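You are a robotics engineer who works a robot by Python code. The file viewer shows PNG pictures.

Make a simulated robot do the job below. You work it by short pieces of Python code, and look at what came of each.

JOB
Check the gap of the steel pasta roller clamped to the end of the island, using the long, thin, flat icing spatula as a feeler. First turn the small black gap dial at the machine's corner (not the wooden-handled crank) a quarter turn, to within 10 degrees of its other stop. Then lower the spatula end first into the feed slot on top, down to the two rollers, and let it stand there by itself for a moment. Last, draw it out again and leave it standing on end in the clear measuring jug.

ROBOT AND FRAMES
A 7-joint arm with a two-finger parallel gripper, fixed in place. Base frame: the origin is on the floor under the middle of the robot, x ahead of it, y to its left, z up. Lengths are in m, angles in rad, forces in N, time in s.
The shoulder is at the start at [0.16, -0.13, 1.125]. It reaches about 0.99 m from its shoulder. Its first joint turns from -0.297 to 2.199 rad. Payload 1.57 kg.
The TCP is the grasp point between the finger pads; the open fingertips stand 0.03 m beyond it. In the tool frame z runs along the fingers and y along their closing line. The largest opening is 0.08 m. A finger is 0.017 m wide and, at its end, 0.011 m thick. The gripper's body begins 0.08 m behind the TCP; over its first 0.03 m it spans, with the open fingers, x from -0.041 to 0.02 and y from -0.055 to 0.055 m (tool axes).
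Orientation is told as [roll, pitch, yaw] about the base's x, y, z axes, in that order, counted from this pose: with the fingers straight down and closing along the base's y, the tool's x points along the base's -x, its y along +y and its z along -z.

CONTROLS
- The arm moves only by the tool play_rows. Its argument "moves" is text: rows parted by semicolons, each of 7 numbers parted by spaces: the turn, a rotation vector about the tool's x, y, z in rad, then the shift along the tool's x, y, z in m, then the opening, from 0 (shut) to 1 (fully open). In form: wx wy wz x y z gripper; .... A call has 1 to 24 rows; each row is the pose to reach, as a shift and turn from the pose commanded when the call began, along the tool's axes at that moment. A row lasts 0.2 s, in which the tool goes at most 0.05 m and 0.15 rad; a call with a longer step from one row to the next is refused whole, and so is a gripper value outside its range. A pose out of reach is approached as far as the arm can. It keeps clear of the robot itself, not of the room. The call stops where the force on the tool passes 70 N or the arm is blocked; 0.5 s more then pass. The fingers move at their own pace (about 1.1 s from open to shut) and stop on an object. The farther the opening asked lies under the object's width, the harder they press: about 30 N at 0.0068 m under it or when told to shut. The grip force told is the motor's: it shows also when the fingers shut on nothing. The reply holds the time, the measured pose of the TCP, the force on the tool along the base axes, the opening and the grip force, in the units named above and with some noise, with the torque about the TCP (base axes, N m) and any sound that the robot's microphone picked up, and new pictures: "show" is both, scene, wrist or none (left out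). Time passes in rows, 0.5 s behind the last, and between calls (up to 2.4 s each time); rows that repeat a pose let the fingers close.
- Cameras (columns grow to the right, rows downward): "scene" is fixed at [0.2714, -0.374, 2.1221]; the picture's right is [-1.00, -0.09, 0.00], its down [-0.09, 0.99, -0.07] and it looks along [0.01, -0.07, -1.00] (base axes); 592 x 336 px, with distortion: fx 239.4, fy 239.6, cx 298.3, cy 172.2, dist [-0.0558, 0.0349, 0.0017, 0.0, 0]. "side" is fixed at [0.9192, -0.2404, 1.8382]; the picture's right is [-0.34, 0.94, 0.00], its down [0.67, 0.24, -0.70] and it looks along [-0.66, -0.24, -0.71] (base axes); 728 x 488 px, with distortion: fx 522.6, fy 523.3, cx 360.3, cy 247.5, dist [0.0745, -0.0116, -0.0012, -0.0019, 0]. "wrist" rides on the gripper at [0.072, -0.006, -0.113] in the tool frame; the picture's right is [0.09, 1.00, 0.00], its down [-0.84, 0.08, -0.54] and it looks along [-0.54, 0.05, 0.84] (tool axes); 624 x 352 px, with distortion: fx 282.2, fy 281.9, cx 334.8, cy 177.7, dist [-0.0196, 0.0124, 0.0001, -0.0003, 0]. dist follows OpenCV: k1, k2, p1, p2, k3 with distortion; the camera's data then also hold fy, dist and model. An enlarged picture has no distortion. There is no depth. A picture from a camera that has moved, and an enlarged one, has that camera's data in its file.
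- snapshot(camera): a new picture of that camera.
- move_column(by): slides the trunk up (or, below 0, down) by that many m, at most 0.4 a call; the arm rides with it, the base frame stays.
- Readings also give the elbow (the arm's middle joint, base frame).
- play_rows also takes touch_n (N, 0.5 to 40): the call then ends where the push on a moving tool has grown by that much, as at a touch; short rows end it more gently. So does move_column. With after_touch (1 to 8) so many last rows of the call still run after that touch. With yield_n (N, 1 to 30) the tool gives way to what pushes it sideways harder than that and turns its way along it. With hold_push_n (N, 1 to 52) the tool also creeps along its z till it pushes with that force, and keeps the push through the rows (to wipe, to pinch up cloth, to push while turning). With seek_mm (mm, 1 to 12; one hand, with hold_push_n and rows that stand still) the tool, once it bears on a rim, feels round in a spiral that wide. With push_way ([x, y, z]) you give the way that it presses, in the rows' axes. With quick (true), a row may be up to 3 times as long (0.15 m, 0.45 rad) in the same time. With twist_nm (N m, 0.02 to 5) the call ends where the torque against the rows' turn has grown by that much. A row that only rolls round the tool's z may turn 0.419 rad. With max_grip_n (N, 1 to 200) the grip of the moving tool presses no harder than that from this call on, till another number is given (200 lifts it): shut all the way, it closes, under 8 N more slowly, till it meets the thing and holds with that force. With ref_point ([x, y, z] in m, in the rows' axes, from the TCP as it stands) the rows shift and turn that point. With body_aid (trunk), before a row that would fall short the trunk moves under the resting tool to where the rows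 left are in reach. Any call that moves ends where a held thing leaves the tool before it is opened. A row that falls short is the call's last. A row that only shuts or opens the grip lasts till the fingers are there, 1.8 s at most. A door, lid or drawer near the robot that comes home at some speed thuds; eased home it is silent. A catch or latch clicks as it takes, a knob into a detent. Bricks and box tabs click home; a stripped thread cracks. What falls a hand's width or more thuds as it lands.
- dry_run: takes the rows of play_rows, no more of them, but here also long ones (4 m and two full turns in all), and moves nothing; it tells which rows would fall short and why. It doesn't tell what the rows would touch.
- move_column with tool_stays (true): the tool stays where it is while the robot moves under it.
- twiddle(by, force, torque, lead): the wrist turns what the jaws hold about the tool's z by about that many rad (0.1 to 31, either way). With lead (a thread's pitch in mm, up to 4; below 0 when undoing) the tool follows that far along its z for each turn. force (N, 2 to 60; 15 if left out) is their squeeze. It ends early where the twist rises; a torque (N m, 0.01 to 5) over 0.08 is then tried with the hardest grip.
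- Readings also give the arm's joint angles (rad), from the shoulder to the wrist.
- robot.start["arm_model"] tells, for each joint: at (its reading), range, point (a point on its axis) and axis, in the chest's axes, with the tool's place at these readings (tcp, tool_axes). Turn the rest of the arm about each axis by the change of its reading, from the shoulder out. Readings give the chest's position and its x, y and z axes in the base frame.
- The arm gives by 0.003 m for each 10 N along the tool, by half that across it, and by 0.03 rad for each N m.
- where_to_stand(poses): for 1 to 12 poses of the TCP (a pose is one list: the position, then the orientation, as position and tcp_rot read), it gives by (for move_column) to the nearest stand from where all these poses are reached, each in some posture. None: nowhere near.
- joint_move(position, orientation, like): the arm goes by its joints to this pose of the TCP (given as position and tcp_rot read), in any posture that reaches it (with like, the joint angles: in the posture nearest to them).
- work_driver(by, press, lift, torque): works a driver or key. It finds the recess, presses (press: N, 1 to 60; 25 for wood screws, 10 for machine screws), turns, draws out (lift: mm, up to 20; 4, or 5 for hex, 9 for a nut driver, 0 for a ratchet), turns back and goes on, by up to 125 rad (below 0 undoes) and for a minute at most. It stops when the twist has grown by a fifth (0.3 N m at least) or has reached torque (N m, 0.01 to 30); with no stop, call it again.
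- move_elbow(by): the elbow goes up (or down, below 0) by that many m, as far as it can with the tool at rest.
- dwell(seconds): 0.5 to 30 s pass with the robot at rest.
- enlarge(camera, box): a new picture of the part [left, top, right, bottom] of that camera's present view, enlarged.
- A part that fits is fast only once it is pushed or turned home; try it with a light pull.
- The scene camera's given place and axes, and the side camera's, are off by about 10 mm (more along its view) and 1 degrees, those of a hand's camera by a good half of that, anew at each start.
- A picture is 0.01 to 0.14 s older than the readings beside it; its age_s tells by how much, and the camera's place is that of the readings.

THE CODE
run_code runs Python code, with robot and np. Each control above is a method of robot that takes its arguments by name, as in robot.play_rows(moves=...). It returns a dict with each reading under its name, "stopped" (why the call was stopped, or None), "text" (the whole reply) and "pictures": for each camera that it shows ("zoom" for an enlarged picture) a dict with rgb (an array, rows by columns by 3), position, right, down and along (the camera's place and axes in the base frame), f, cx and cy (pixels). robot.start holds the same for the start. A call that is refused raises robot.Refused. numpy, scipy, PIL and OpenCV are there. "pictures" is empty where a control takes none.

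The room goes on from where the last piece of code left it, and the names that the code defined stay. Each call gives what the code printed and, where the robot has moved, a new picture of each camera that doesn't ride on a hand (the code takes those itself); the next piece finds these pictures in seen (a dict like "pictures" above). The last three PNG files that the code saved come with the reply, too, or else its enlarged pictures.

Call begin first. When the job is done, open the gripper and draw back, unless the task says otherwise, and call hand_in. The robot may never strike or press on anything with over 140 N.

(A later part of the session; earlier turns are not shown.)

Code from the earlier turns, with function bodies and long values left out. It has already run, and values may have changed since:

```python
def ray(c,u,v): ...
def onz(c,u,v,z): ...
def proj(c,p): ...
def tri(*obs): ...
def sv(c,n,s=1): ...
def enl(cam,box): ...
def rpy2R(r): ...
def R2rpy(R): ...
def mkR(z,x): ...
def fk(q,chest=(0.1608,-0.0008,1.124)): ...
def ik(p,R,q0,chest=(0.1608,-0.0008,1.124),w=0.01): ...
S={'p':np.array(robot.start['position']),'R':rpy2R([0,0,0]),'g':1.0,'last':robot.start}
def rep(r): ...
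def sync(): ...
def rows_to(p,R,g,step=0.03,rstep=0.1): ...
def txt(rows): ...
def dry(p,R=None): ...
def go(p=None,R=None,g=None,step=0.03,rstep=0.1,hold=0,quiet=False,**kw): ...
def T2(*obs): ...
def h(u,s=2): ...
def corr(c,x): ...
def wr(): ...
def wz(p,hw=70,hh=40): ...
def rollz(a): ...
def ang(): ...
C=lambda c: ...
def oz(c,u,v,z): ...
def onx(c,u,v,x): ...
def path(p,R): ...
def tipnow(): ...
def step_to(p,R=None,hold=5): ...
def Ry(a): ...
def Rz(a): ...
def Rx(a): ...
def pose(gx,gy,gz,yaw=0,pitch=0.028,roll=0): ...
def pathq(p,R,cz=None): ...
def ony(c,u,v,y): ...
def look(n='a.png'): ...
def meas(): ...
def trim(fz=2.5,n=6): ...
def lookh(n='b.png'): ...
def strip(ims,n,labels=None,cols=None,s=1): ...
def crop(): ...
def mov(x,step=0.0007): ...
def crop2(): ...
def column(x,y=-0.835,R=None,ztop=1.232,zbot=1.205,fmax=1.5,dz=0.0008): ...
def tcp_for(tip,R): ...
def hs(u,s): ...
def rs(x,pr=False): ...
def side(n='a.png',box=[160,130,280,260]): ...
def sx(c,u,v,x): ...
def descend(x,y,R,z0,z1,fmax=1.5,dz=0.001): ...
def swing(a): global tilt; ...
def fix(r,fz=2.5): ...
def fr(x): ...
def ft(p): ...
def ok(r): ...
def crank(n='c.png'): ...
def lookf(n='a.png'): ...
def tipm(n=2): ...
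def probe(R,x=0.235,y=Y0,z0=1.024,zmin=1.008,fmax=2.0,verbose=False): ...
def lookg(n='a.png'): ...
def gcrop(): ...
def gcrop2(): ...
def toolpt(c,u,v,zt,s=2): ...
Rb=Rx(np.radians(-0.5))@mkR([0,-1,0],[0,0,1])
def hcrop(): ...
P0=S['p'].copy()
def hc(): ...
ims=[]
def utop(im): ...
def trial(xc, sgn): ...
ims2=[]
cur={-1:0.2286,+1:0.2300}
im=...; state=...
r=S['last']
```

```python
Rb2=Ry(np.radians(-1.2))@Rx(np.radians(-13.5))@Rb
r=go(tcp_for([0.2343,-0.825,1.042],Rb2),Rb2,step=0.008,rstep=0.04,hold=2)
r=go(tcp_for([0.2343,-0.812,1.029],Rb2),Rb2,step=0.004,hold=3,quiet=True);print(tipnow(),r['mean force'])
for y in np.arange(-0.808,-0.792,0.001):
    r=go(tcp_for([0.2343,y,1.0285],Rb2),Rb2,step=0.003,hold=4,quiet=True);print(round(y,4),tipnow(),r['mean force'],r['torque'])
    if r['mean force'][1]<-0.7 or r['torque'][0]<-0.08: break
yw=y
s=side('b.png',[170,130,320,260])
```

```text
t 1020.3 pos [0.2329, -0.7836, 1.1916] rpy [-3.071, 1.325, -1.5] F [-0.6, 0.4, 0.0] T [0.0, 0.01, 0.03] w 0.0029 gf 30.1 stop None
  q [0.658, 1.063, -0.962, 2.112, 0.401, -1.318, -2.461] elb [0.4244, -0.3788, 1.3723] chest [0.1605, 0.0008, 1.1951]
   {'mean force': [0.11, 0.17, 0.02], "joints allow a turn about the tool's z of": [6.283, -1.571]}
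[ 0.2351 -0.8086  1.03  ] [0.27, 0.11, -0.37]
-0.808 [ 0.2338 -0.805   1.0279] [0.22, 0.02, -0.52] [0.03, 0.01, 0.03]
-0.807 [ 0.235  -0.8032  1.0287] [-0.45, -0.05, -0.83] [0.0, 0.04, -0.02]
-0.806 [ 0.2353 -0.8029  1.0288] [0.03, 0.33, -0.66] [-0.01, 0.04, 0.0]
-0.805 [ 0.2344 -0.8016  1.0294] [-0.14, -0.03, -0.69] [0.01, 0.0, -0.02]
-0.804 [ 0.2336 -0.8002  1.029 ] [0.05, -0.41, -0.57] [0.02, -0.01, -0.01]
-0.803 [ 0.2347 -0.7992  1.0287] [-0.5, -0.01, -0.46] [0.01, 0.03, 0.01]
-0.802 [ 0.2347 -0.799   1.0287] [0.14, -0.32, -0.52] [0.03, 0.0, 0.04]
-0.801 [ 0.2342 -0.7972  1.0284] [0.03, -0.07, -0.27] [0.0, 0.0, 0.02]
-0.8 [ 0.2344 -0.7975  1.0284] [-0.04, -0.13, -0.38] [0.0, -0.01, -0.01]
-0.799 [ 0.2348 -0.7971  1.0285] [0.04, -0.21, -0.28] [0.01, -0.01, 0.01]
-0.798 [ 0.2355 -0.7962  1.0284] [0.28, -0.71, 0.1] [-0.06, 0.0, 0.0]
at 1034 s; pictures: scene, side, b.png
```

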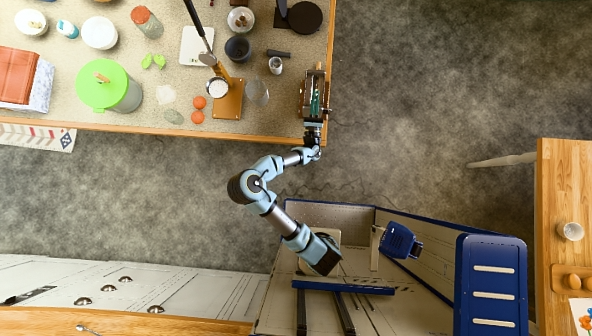

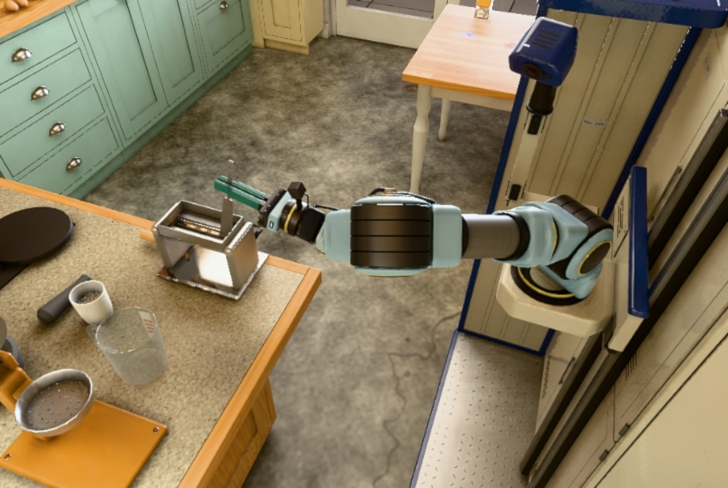

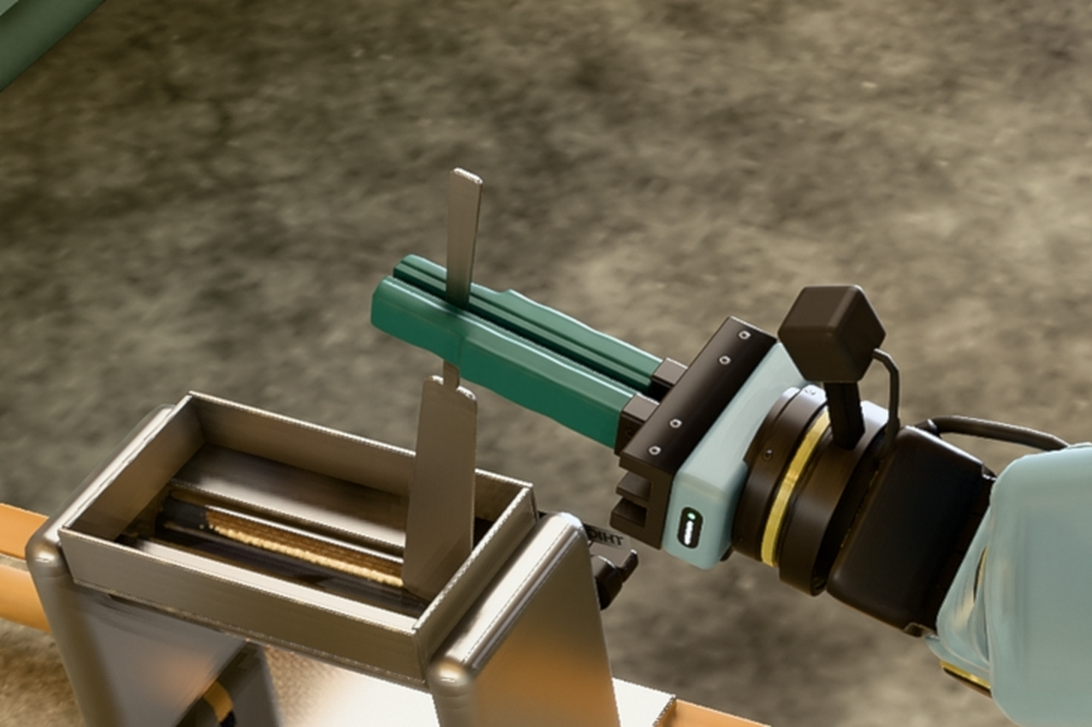

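```python
for k in range(1,9):
    z=1.0285-0.001*k;y=yw-0.0003-0.00024*k
    r=go(tcp_for([0.2343,y,z],Rb2),Rb2,step=0.002,hold=4,quiet=True);print(round(z,4),tipnow(),r['mean force'],r['torque'])
    if r['mean force'][2]>0.7: break
ims=[hcrop()];labs=['shut']
if r['mean force'][2]>0.7:
    r=go(g=0.0095/0.08,hold=4,quiet=True);print(r['grip_width'],r['mean force'],r['torque'],r['position'])
    ims.append(hcrop());labs.append('open')
    robot.dwell(seconds=1.5)
    ims.append(hcrop());labs.append('later')
strip(ims,'a.png',labs,3,2)
s=side('b.png',[170,130,320,260])
```

```text
1.0275 [ 0.2351 -0.7947  1.027 ] [0.2, 0.04, -0.25] [-0.04, -0.03, -0.02]
1.0265 [ 0.2349 -0.7963  1.0268] [0.03, -0.35, -0.46] [0.01, 0.01, 0.01]
1.0255 [ 0.2356 -0.7968  1.0238] [-0.16, -0.39, -0.17] [-0.07, -0.01, 0.03]
1.0245 [ 0.2349 -0.7965  1.0225] [-1.04, -0.08, -0.64] [0.02, 0.11, 0.02]
1.0235 [ 0.2347 -0.7964  1.0234] [-0.96, 0.6, 1.84] [0.09, 0.11, -0.05]
0.0098 [-0.02, 0.16, 0.43] [0.01, 0.03, -0.02] [0.232, -0.7579, 1.1728]
at 1043 s; pictures: scene, side, a.png, b.png
```

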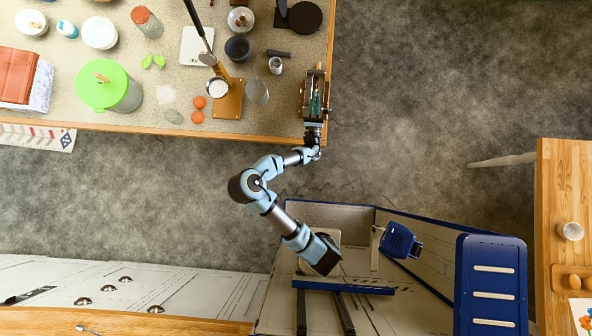

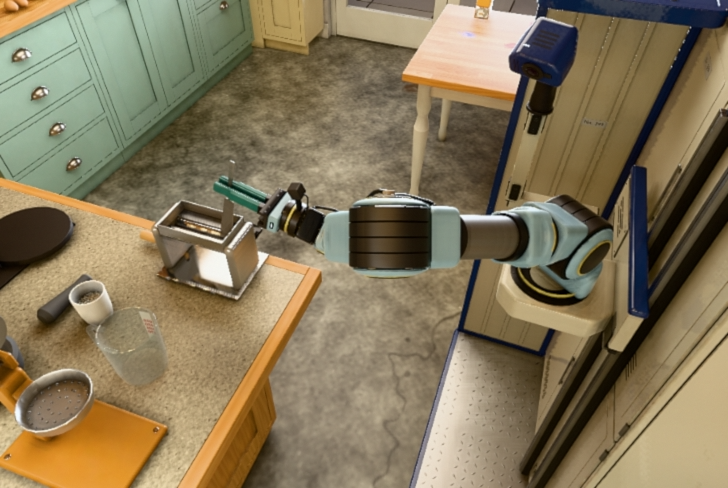

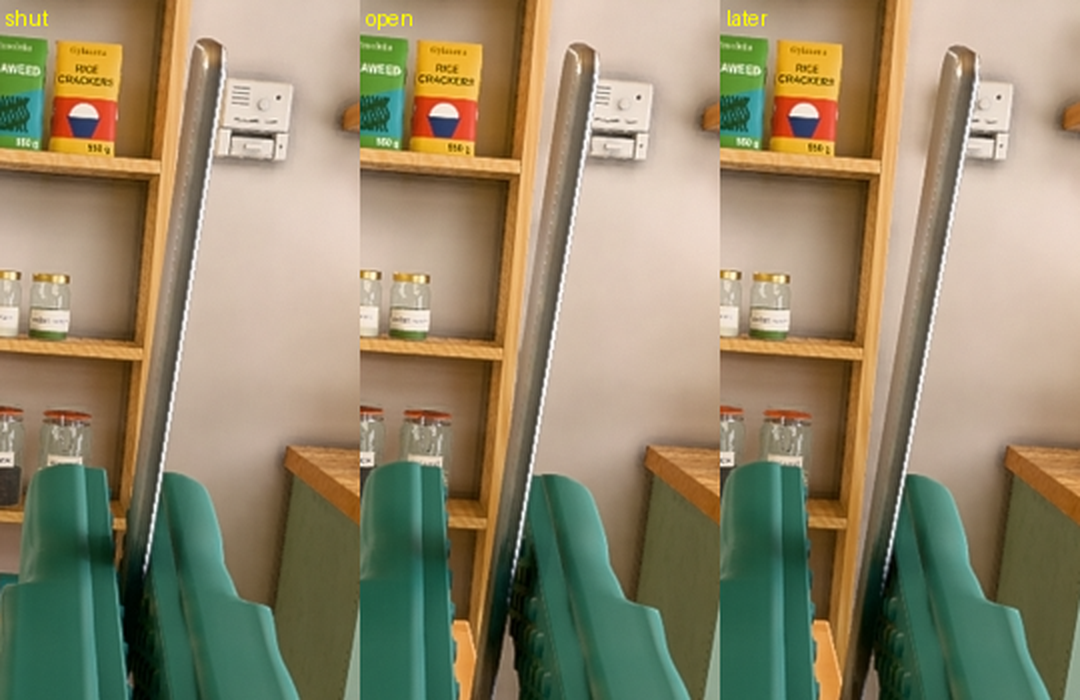

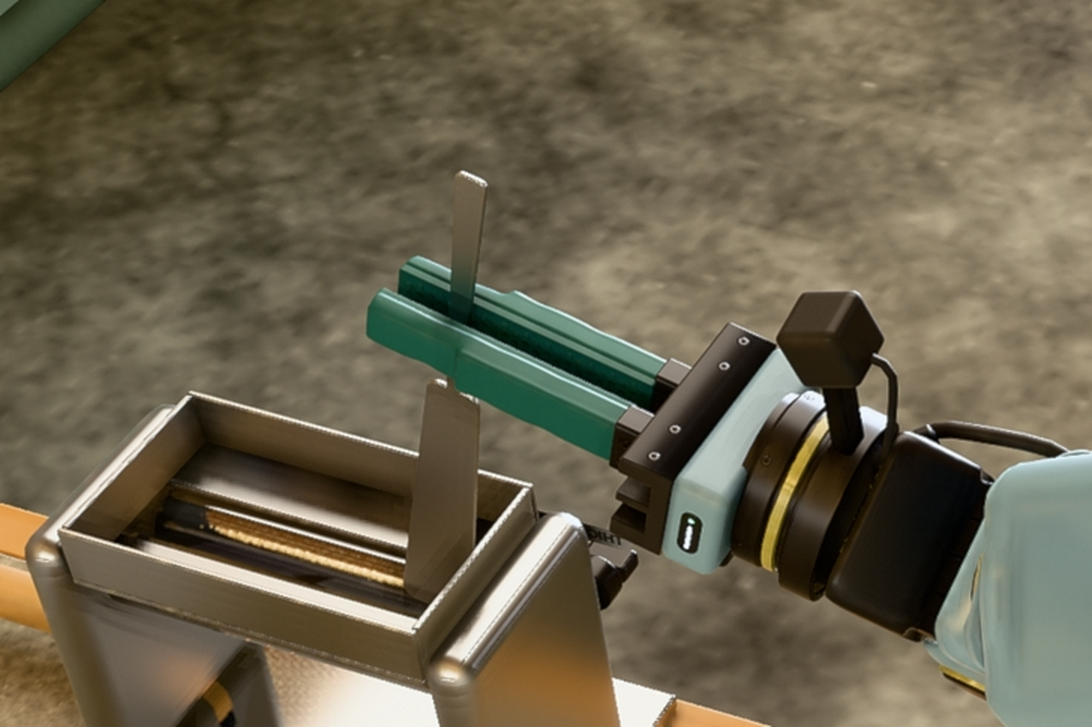

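```python
P0=S['p'].copy();print(P0)
ims=[];labs=[]
def rec(l): ims.append(hc());labs.append(l+' %.4f'%S['last']['position'][0])
rec('now')
for dx in [0.004,0.006]:
    r=go(P0+[dx,0,0],step=0.0007,hold=2,quiet=True);rec('push')
    r=go(P0+[dx-0.0027,0,0],step=0.0014,hold=2,quiet=True);rec('back')
    robot.dwell(seconds=2);rec('+2s')
strip(ims,'a.png',labs,7,1.6)
s=side('b.png',[170,130,320,260])
```

```text
[ 0.2312 -0.7613  1.1727]
at 1052 s; pictures: scene, side, a.png, b.png
```

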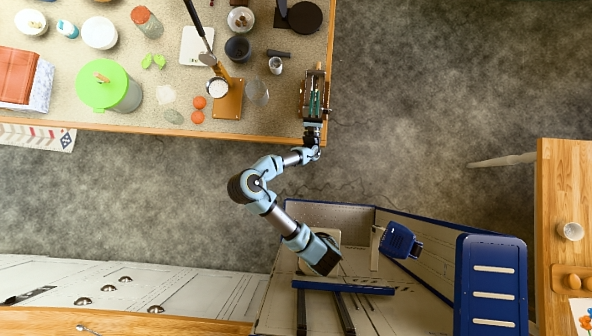

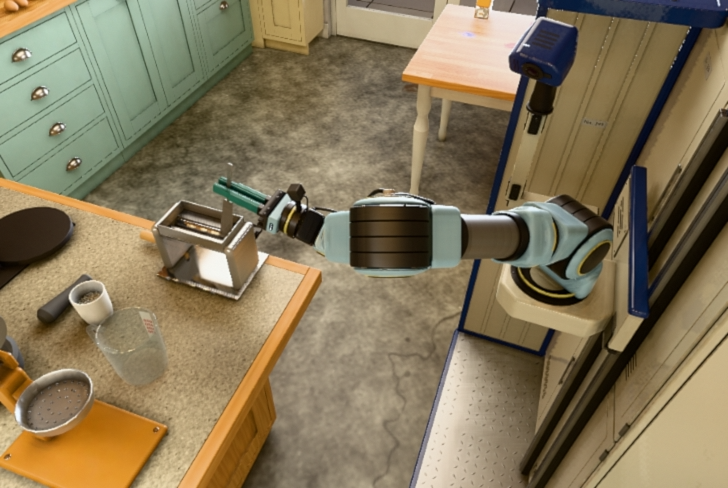

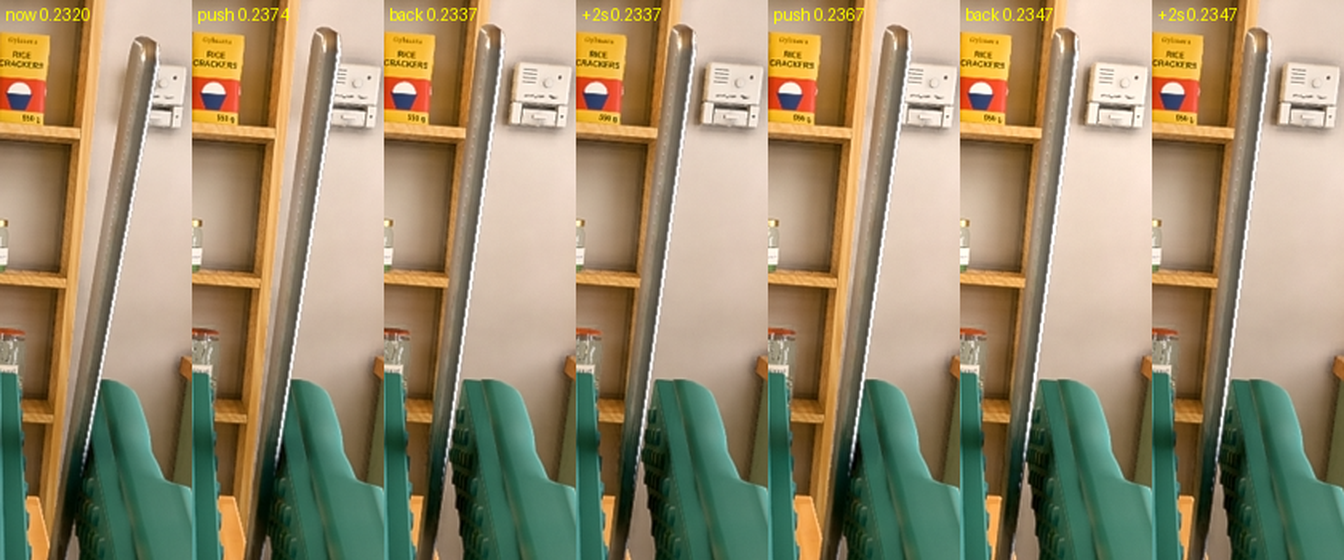

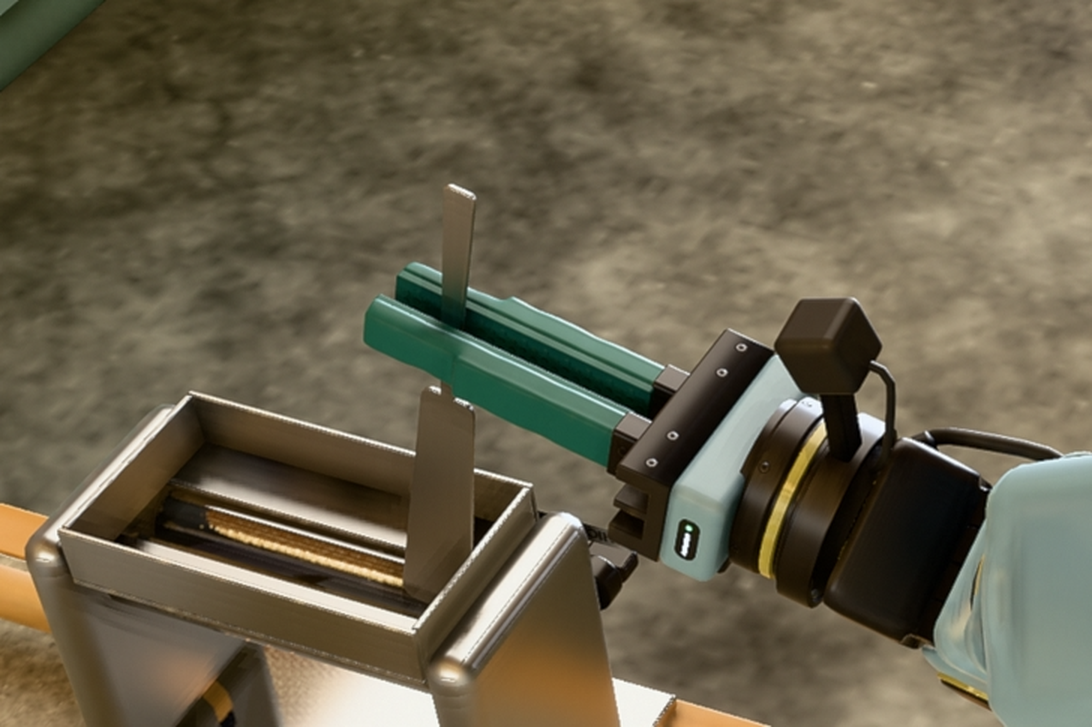

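```python
ims=[];labs=[]
for gw in [0.016,0.030]:
    r=go(g=gw/0.08,hold=3,quiet=True);ims.append(hcrop());labs.append('%.3f t=%.1f'%(r['grip_width'],r['time']))
    r=robot.dwell(seconds=4);ims.append(hcrop());labs.append('%.3f t=%.1f'%(r['grip_width'],r['time']))
strip(ims,'a.png',labs,4,1.7)
s=side('b.png',[170,130,320,260])
```

```text
at 1063 s; pictures: scene, side, a.png, b.png
```

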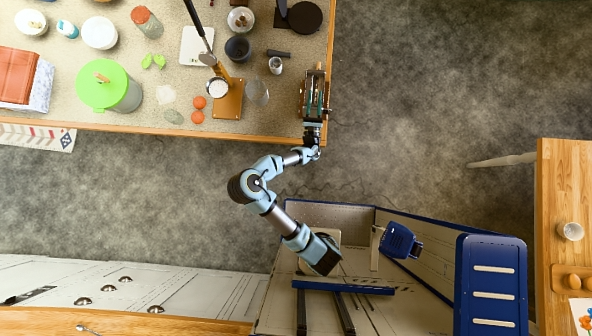

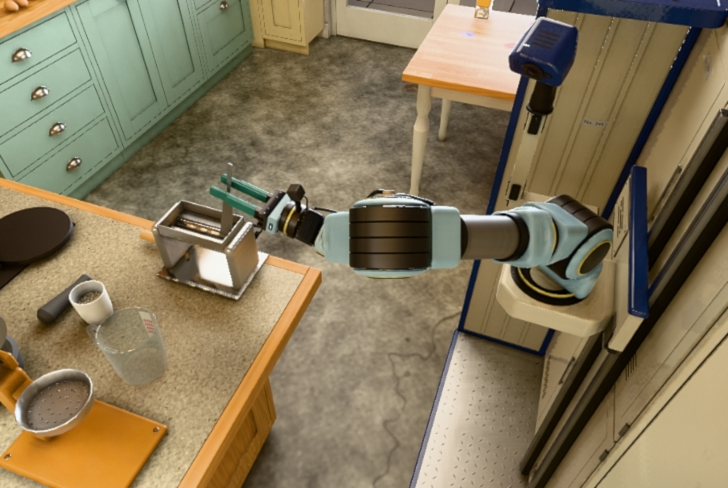

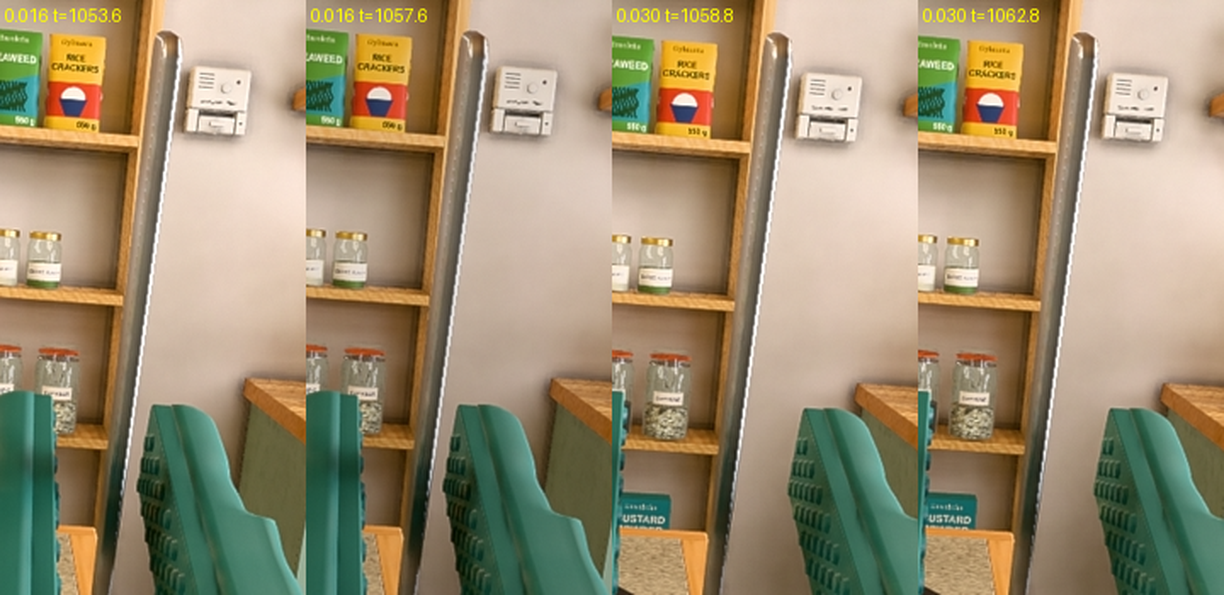

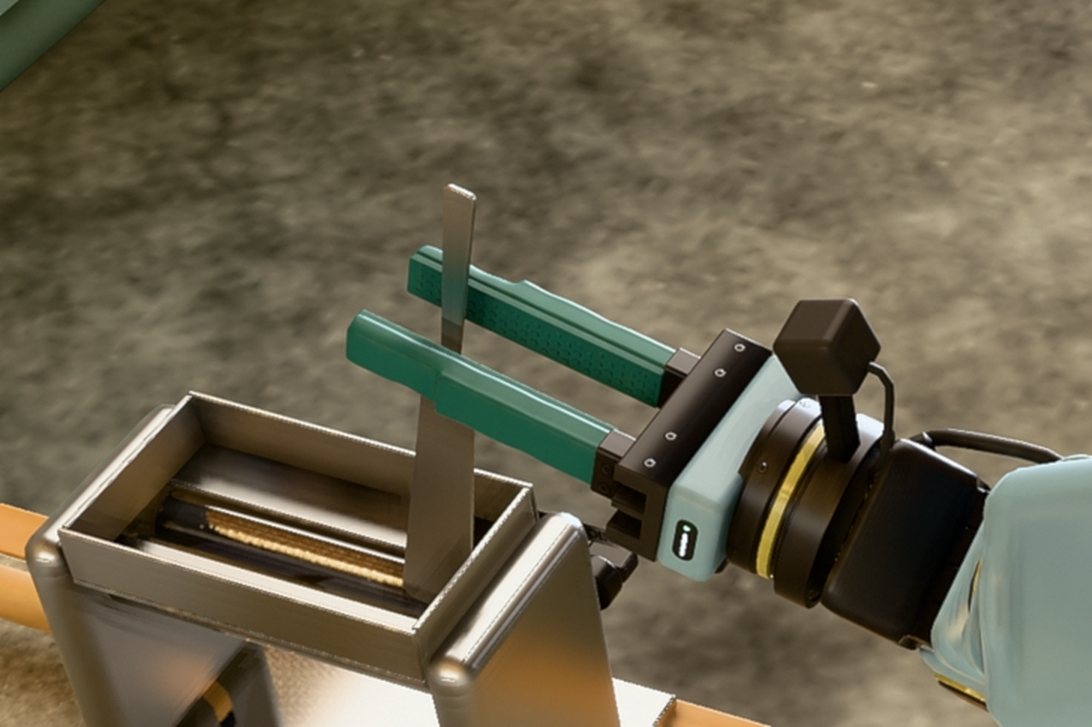

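```python
Rb3=Rx(np.radians(-13.5))@Rb
r=go(S['p']+[0.0003,0,0],Rb3,step=0.002,hold=1,quiet=True)
r=go(g=0.012/0.08,hold=1,quiet=True)
r=go(g=0.0,hold=3)
if r['grip_width']>0.002:
    r=go(S['p']+[0,-0.002,0.012],step=0.003,hold=1,quiet=True)
    r=go(tcp_for([0.235,-0.815,1.085],Rb),Rb,step=0.012,rstep=0.04,hold=2)
r=S['last'];P=np.array(r['position']);Q=rpy2R(r['tcp_rot'])
s1=side('a.png',[160,110,295,200]); s2=side('b.png',[170,160,275,230])
Rd=Rz(np.pi/2)@Rb;print(Rd)
for y in [-0.85,-0.83]:
    dry(tcp_for([0.235,y,1.085],Rd),Rd)
```

```text
t 1065.5 pos [0.2341, -0.7561, 1.1734] rpy [3.134, 1.322, -1.58] F [-0.6, 0.1, -0.5] T [0.02, 0.09, -0.03] w 0.0026 gf 29.7 stop None
  q [0.628, 1.093, -0.942, 2.18, 0.447, -1.384, -2.457] elb [0.4385, -0.3707, 1.3625] chest [0.1605, 0.0009, 1.1952]
   {'mean force': [-0.34, 0.09, -0.05], "joints allow a turn about the tool's z of": [6.283, -1.571]}
t 1069.0 pos [0.2364, -0.8092, 1.2393] rpy [-2.989, 1.557, -1.418] F [0.8, 0.6, -1.8] T [-0.02, -0.03, 0.02] w 0.0026 gf 30.1 stop None
  q [0.62, 0.857, -1.058, 2.054, 0.094, -0.953, -2.473] elb [0.3995, -0.3408, 1.4485] chest [0.1604, -0.0005, 1.1961]
   {'mean force': [0.13, -0.53, -0.3], "joints allow a turn about the tool's z of": [6.283, -1.92]}
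[[-0.0087 -0.      1.    ]
 [ 0.     -1.     -0.    ]
 [ 1.      0.      0.0087]]
every row is in reach
every row is in reach
at 1069 s; pictures: scene, side, a.png, b.png
```

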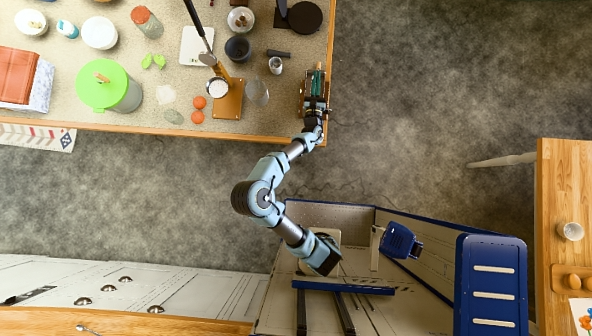

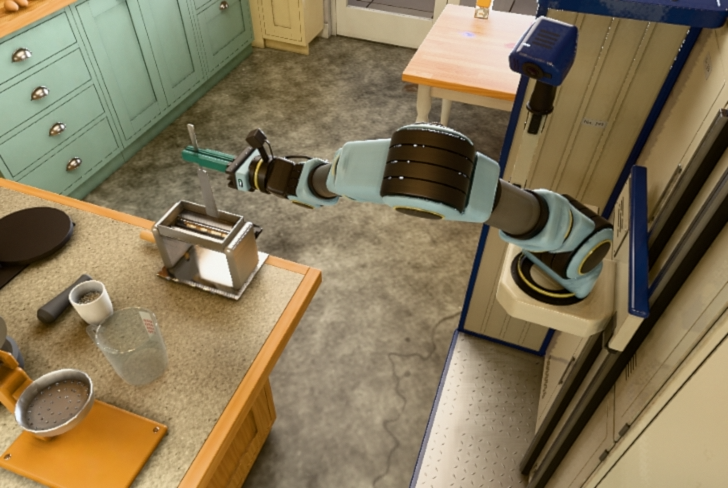

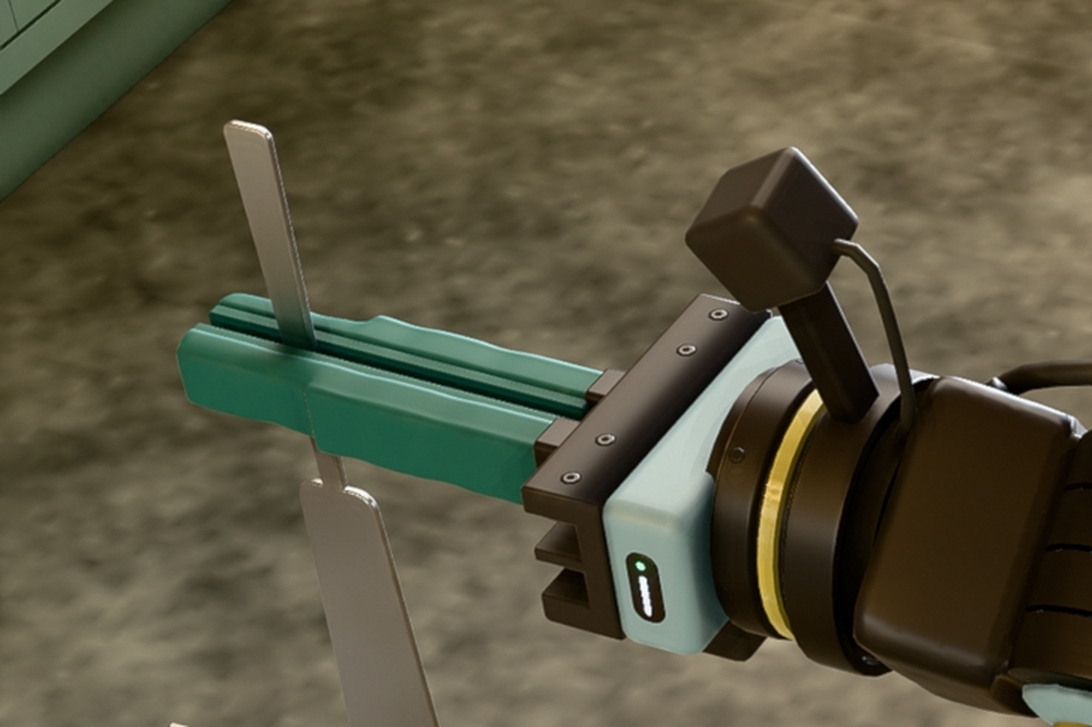

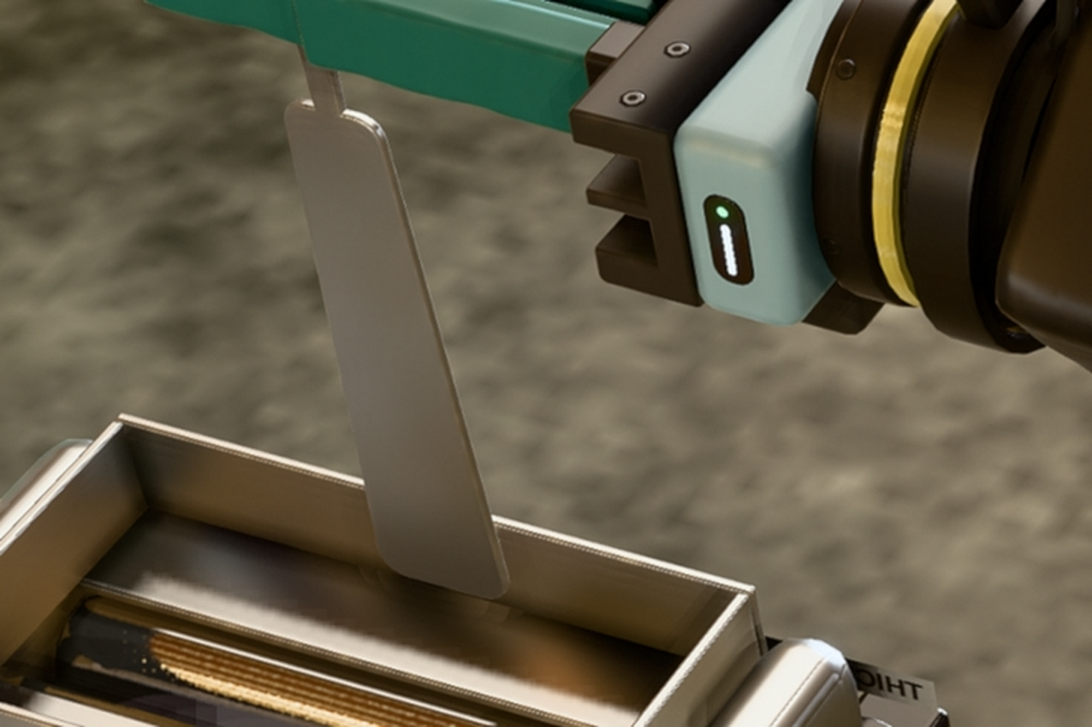

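```python
xp=P[0]
pts={'top C':(s1,246,127),'neck':(s2,327,114),'tip L':(s2,377,545),'tip R':(s2,505,575),'tip C':(s2,445,587)}
V={k:sx(c_,u,v,xp) for k,(c_,u,v) in pts.items()}
for k in V: print(k,np.round(V[k],4),np.round(Q.T@(V[k]-P),4))
r=go(tcp_for([0.235,-0.845,1.085],Rd),Rd,step=0.015,rstep=0.07,hold=2)
s=side('b.png',[150,110,300,260]);w=wr();sv(w,'w.png',2)
```

```text
top C [ 0.2364 -0.8163  1.3005] [ 0.0611 -0.0001  0.0079]
neck [ 0.2364 -0.8166  1.1996] [-0.0398  0.0001  0.0069]
tip L [ 0.2364 -0.8301  1.088 ] [-0.1515  0.0003  0.0188]
tip R [ 0.2364 -0.8001  1.0896] [-0.1496  0.0003 -0.0111]
tip C [ 0.2364 -0.8157  1.0813] [-0.1581  0.0003  0.0043]
t 1074.8 pos [0.2324, -0.8402, 1.2383] rpy [2.615, 1.563, -0.527] F [0.0, -0.6, -0.1] T [-0.01, 0.01, 0.01] w 0.0026 gf 30.3 stop None
  q [1.576, 1.178, -0.571, 0.824, -1.155, -1.986, -1.92] elb [0.1371, -0.5143, 1.3179] chest [0.158, -0.0008, 1.1943]
   {'mean force': [-0.08, 0.18, -0.44], "joints allow a turn about the tool's z of": [4.887, -1.047]}
at 1075 s; pictures: scene, side, b.png, w.png
```

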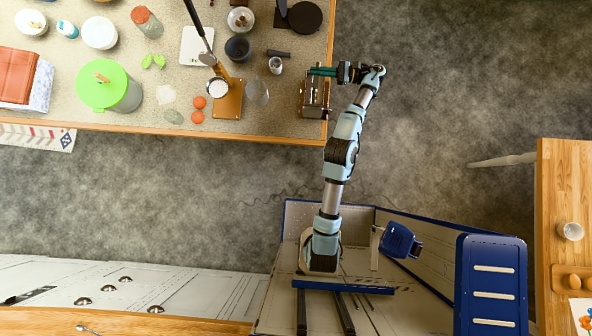

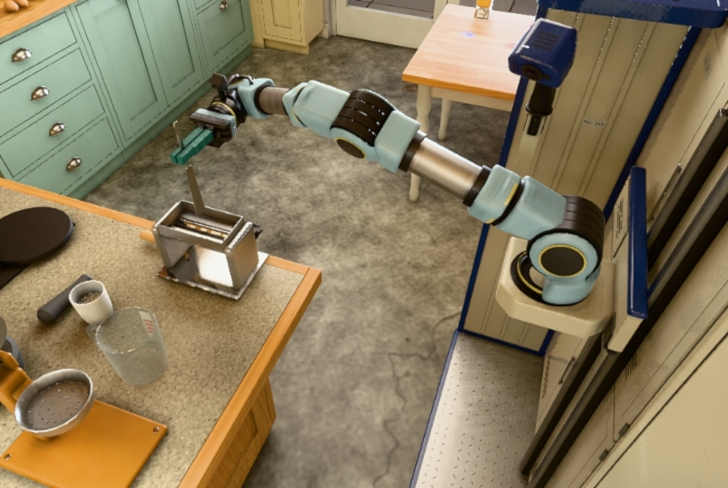

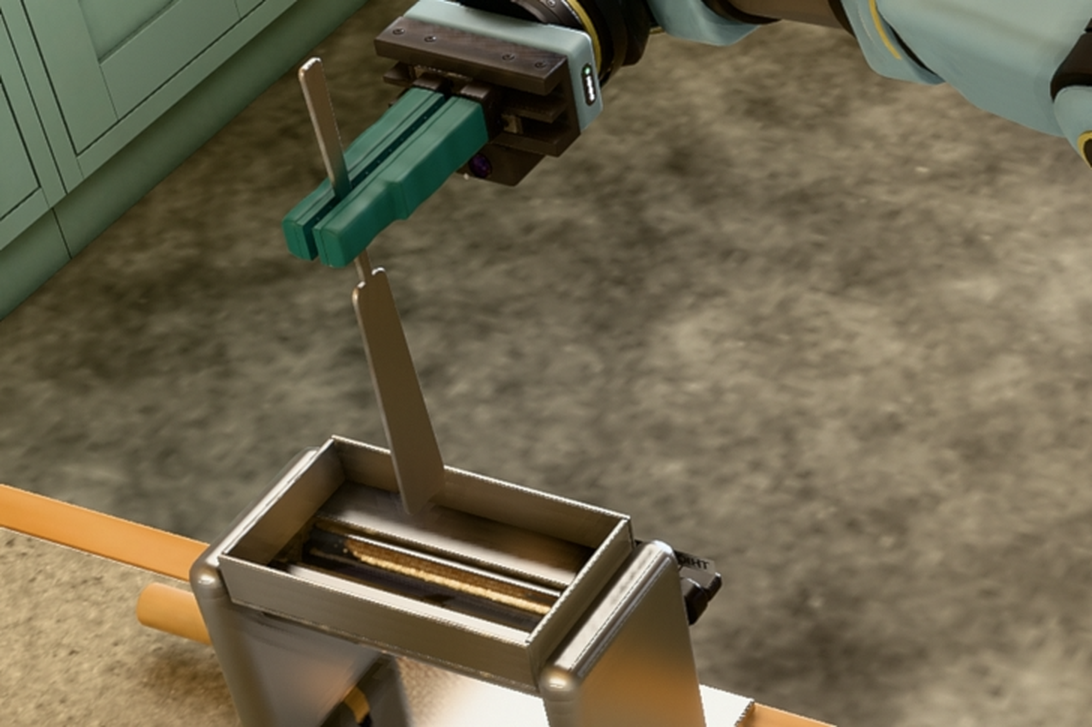

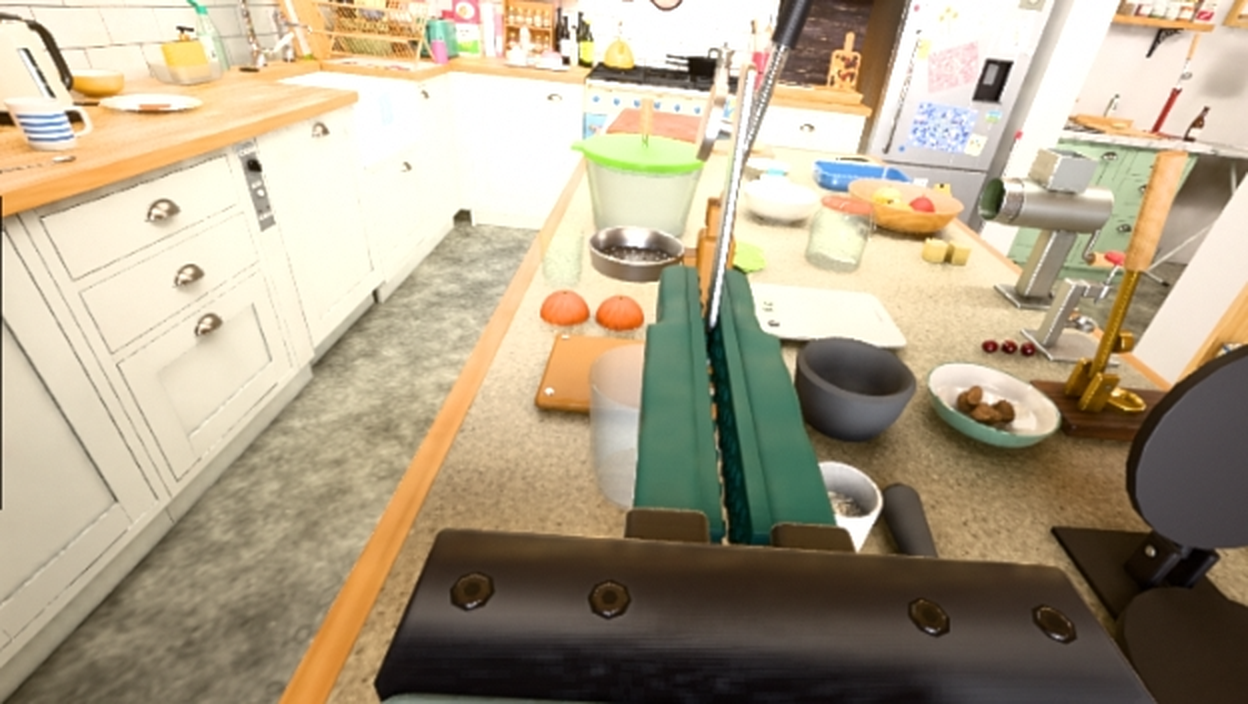

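```python
r=go(tcp_for([0.2365,-0.845,1.037],Rd),Rd,step=0.006,hold=3,touch_n=4);print(tipnow())
s=side('b.png',[175,195,235,245])
```

```text
t 1077.5 pos [0.2332, -0.8432, 1.1906] rpy [2.597, 1.564, -0.545] F [-0.4, 0.3, -1.5] T [0.04, 0.04, 0.02] w 0.0026 gf 30.2 stop None
  q [1.669, 1.206, -0.302, 0.826, -1.4, -1.881, -2.021] elb [0.11, -0.5186, 1.3018] chest [0.1579, -0.0008, 1.1948]
   {'mean force': [0.06, -0.13, -0.29], "joints allow a turn about the tool's z of": [4.887, -1.047]}
[ 0.2351 -0.8437  1.0366]
at 1078 s; pictures: scene, side, b.png
```

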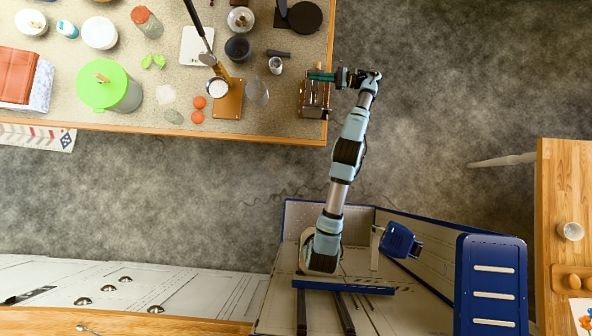

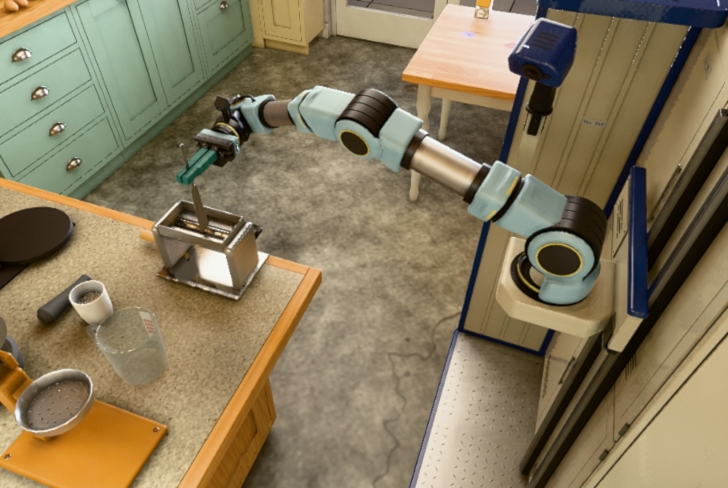

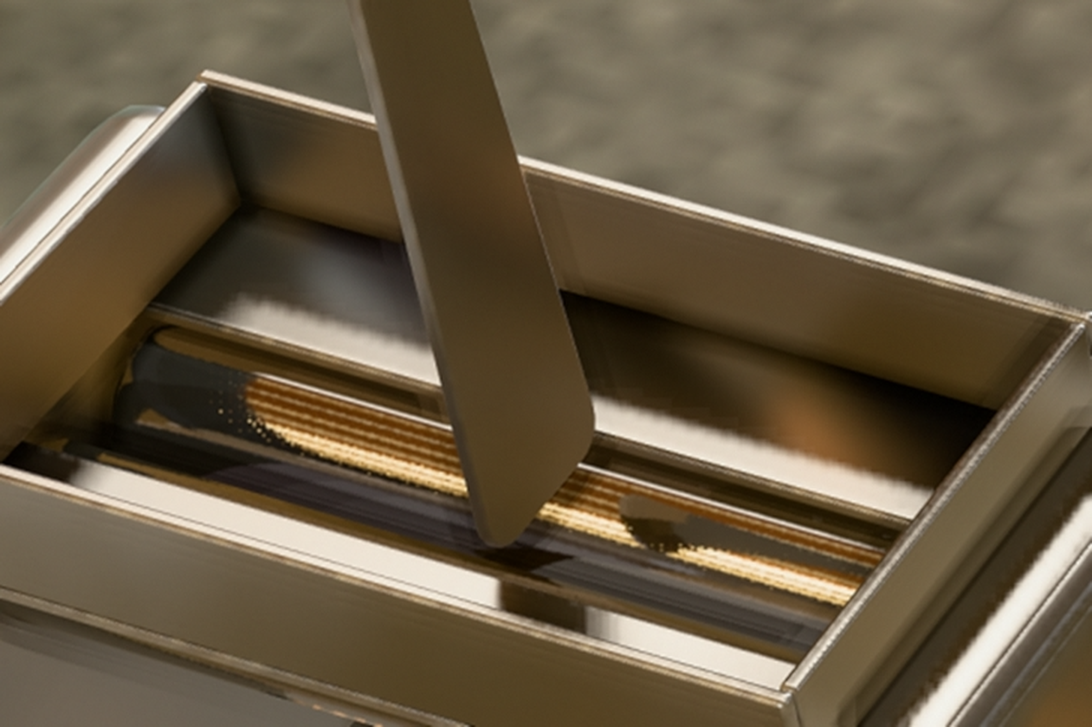

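```python
for z in np.arange(1.036,1.022,-0.001):
    r=go(tcp_for([0.2365,-0.845,z],Rd),Rd,step=0.002,hold=3,quiet=True);print(round(z,4),tipnow(),r['mean force'],r['torque'])
    if r['mean force'][2]>0.8: break
s=side('b.png',[175,195,235,245])
F,T=meas();print(F,T)
```

```text
1.036 [ 0.2333 -0.8435  1.0346] [0.21, 0.14, -0.8] [0.02, 0.01, 0.01]
1.035 [ 0.2365 -0.8421  1.034 ] [-0.09, 0.12, -0.18] [0.01, -0.03, -0.01]
1.034 [ 0.2361 -0.8421  1.0335] [-0.02, -0.17, -1.12] [-0.02, 0.03, 0.02]
1.033 [ 0.2362 -0.8426  1.031 ] [0.07, 0.27, -0.2] [0.01, -0.02, 0.01]
1.032 [ 0.2362 -0.8426  1.0311] [0.54, 0.15, -0.38] [-0.02, 0.0, -0.01]
1.031 [ 0.2358 -0.8415  1.0296] [0.14, -0.28, -0.64] [0.01, -0.01, 0.0]
1.03 [ 0.2364 -0.8419  1.0298] [0.13, -0.08, 0.65] [-0.02, -0.02, -0.01]
1.029 [ 0.2364 -0.8419  1.0298] [-0.32, -0.03, 2.67] [-0.04, -0.01, 0.03]
[0.2333 0.1333 2.4333] [-0.0167 -0.0433  0.0033]
at 1086 s; pictures: scene, side, b.png
```

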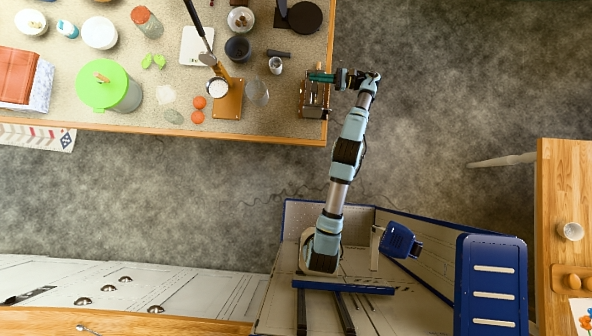

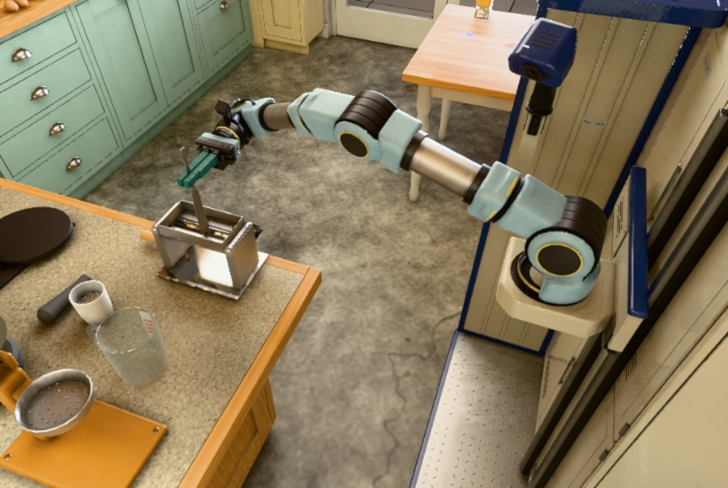

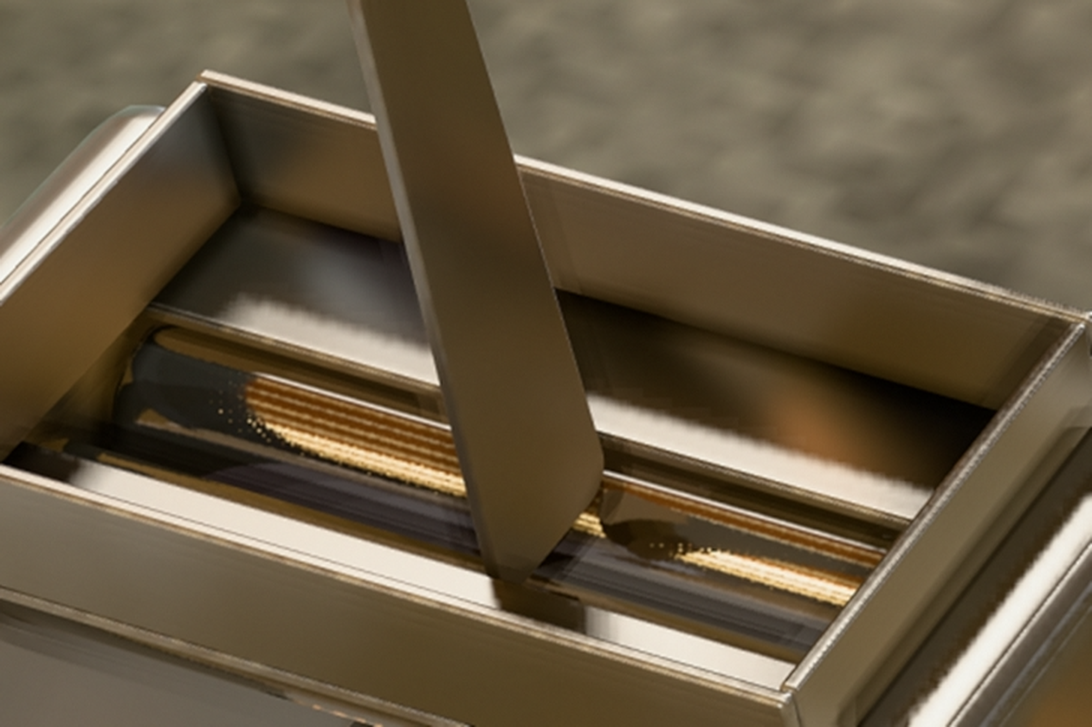

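```python
r=go(tcp_for([0.2360,-0.845,1.0300],Rd),Rd,step=0.002,hold=4,quiet=True);print(tipnow(),r['mean force'],r['torque'])
ims=[hcrop()];labs=['shut']
r=go(g=0.0095/0.08,hold=2,quiet=True);print(r['grip_width'],r['mean force'],r['torque'],r['position'])
ims.append(hcrop());labs.append('open')
robot.dwell(seconds=1.0)
ims.append(hcrop());labs.append('later')
strip(ims,'a.png',labs,3,2)
s=side('b.png',[150,130,300,260])
```

```text
[ 0.2365 -0.842   1.0298] [-0.09, -0.46, 2.42] [-0.01, -0.06, -0.01]
0.01 [0.24, -0.13, 1.0] [-0.03, 0.05, 0.01] [0.2338, -0.8419, 1.1811]
at 1089 s; pictures: scene, side, a.png, b.png
```

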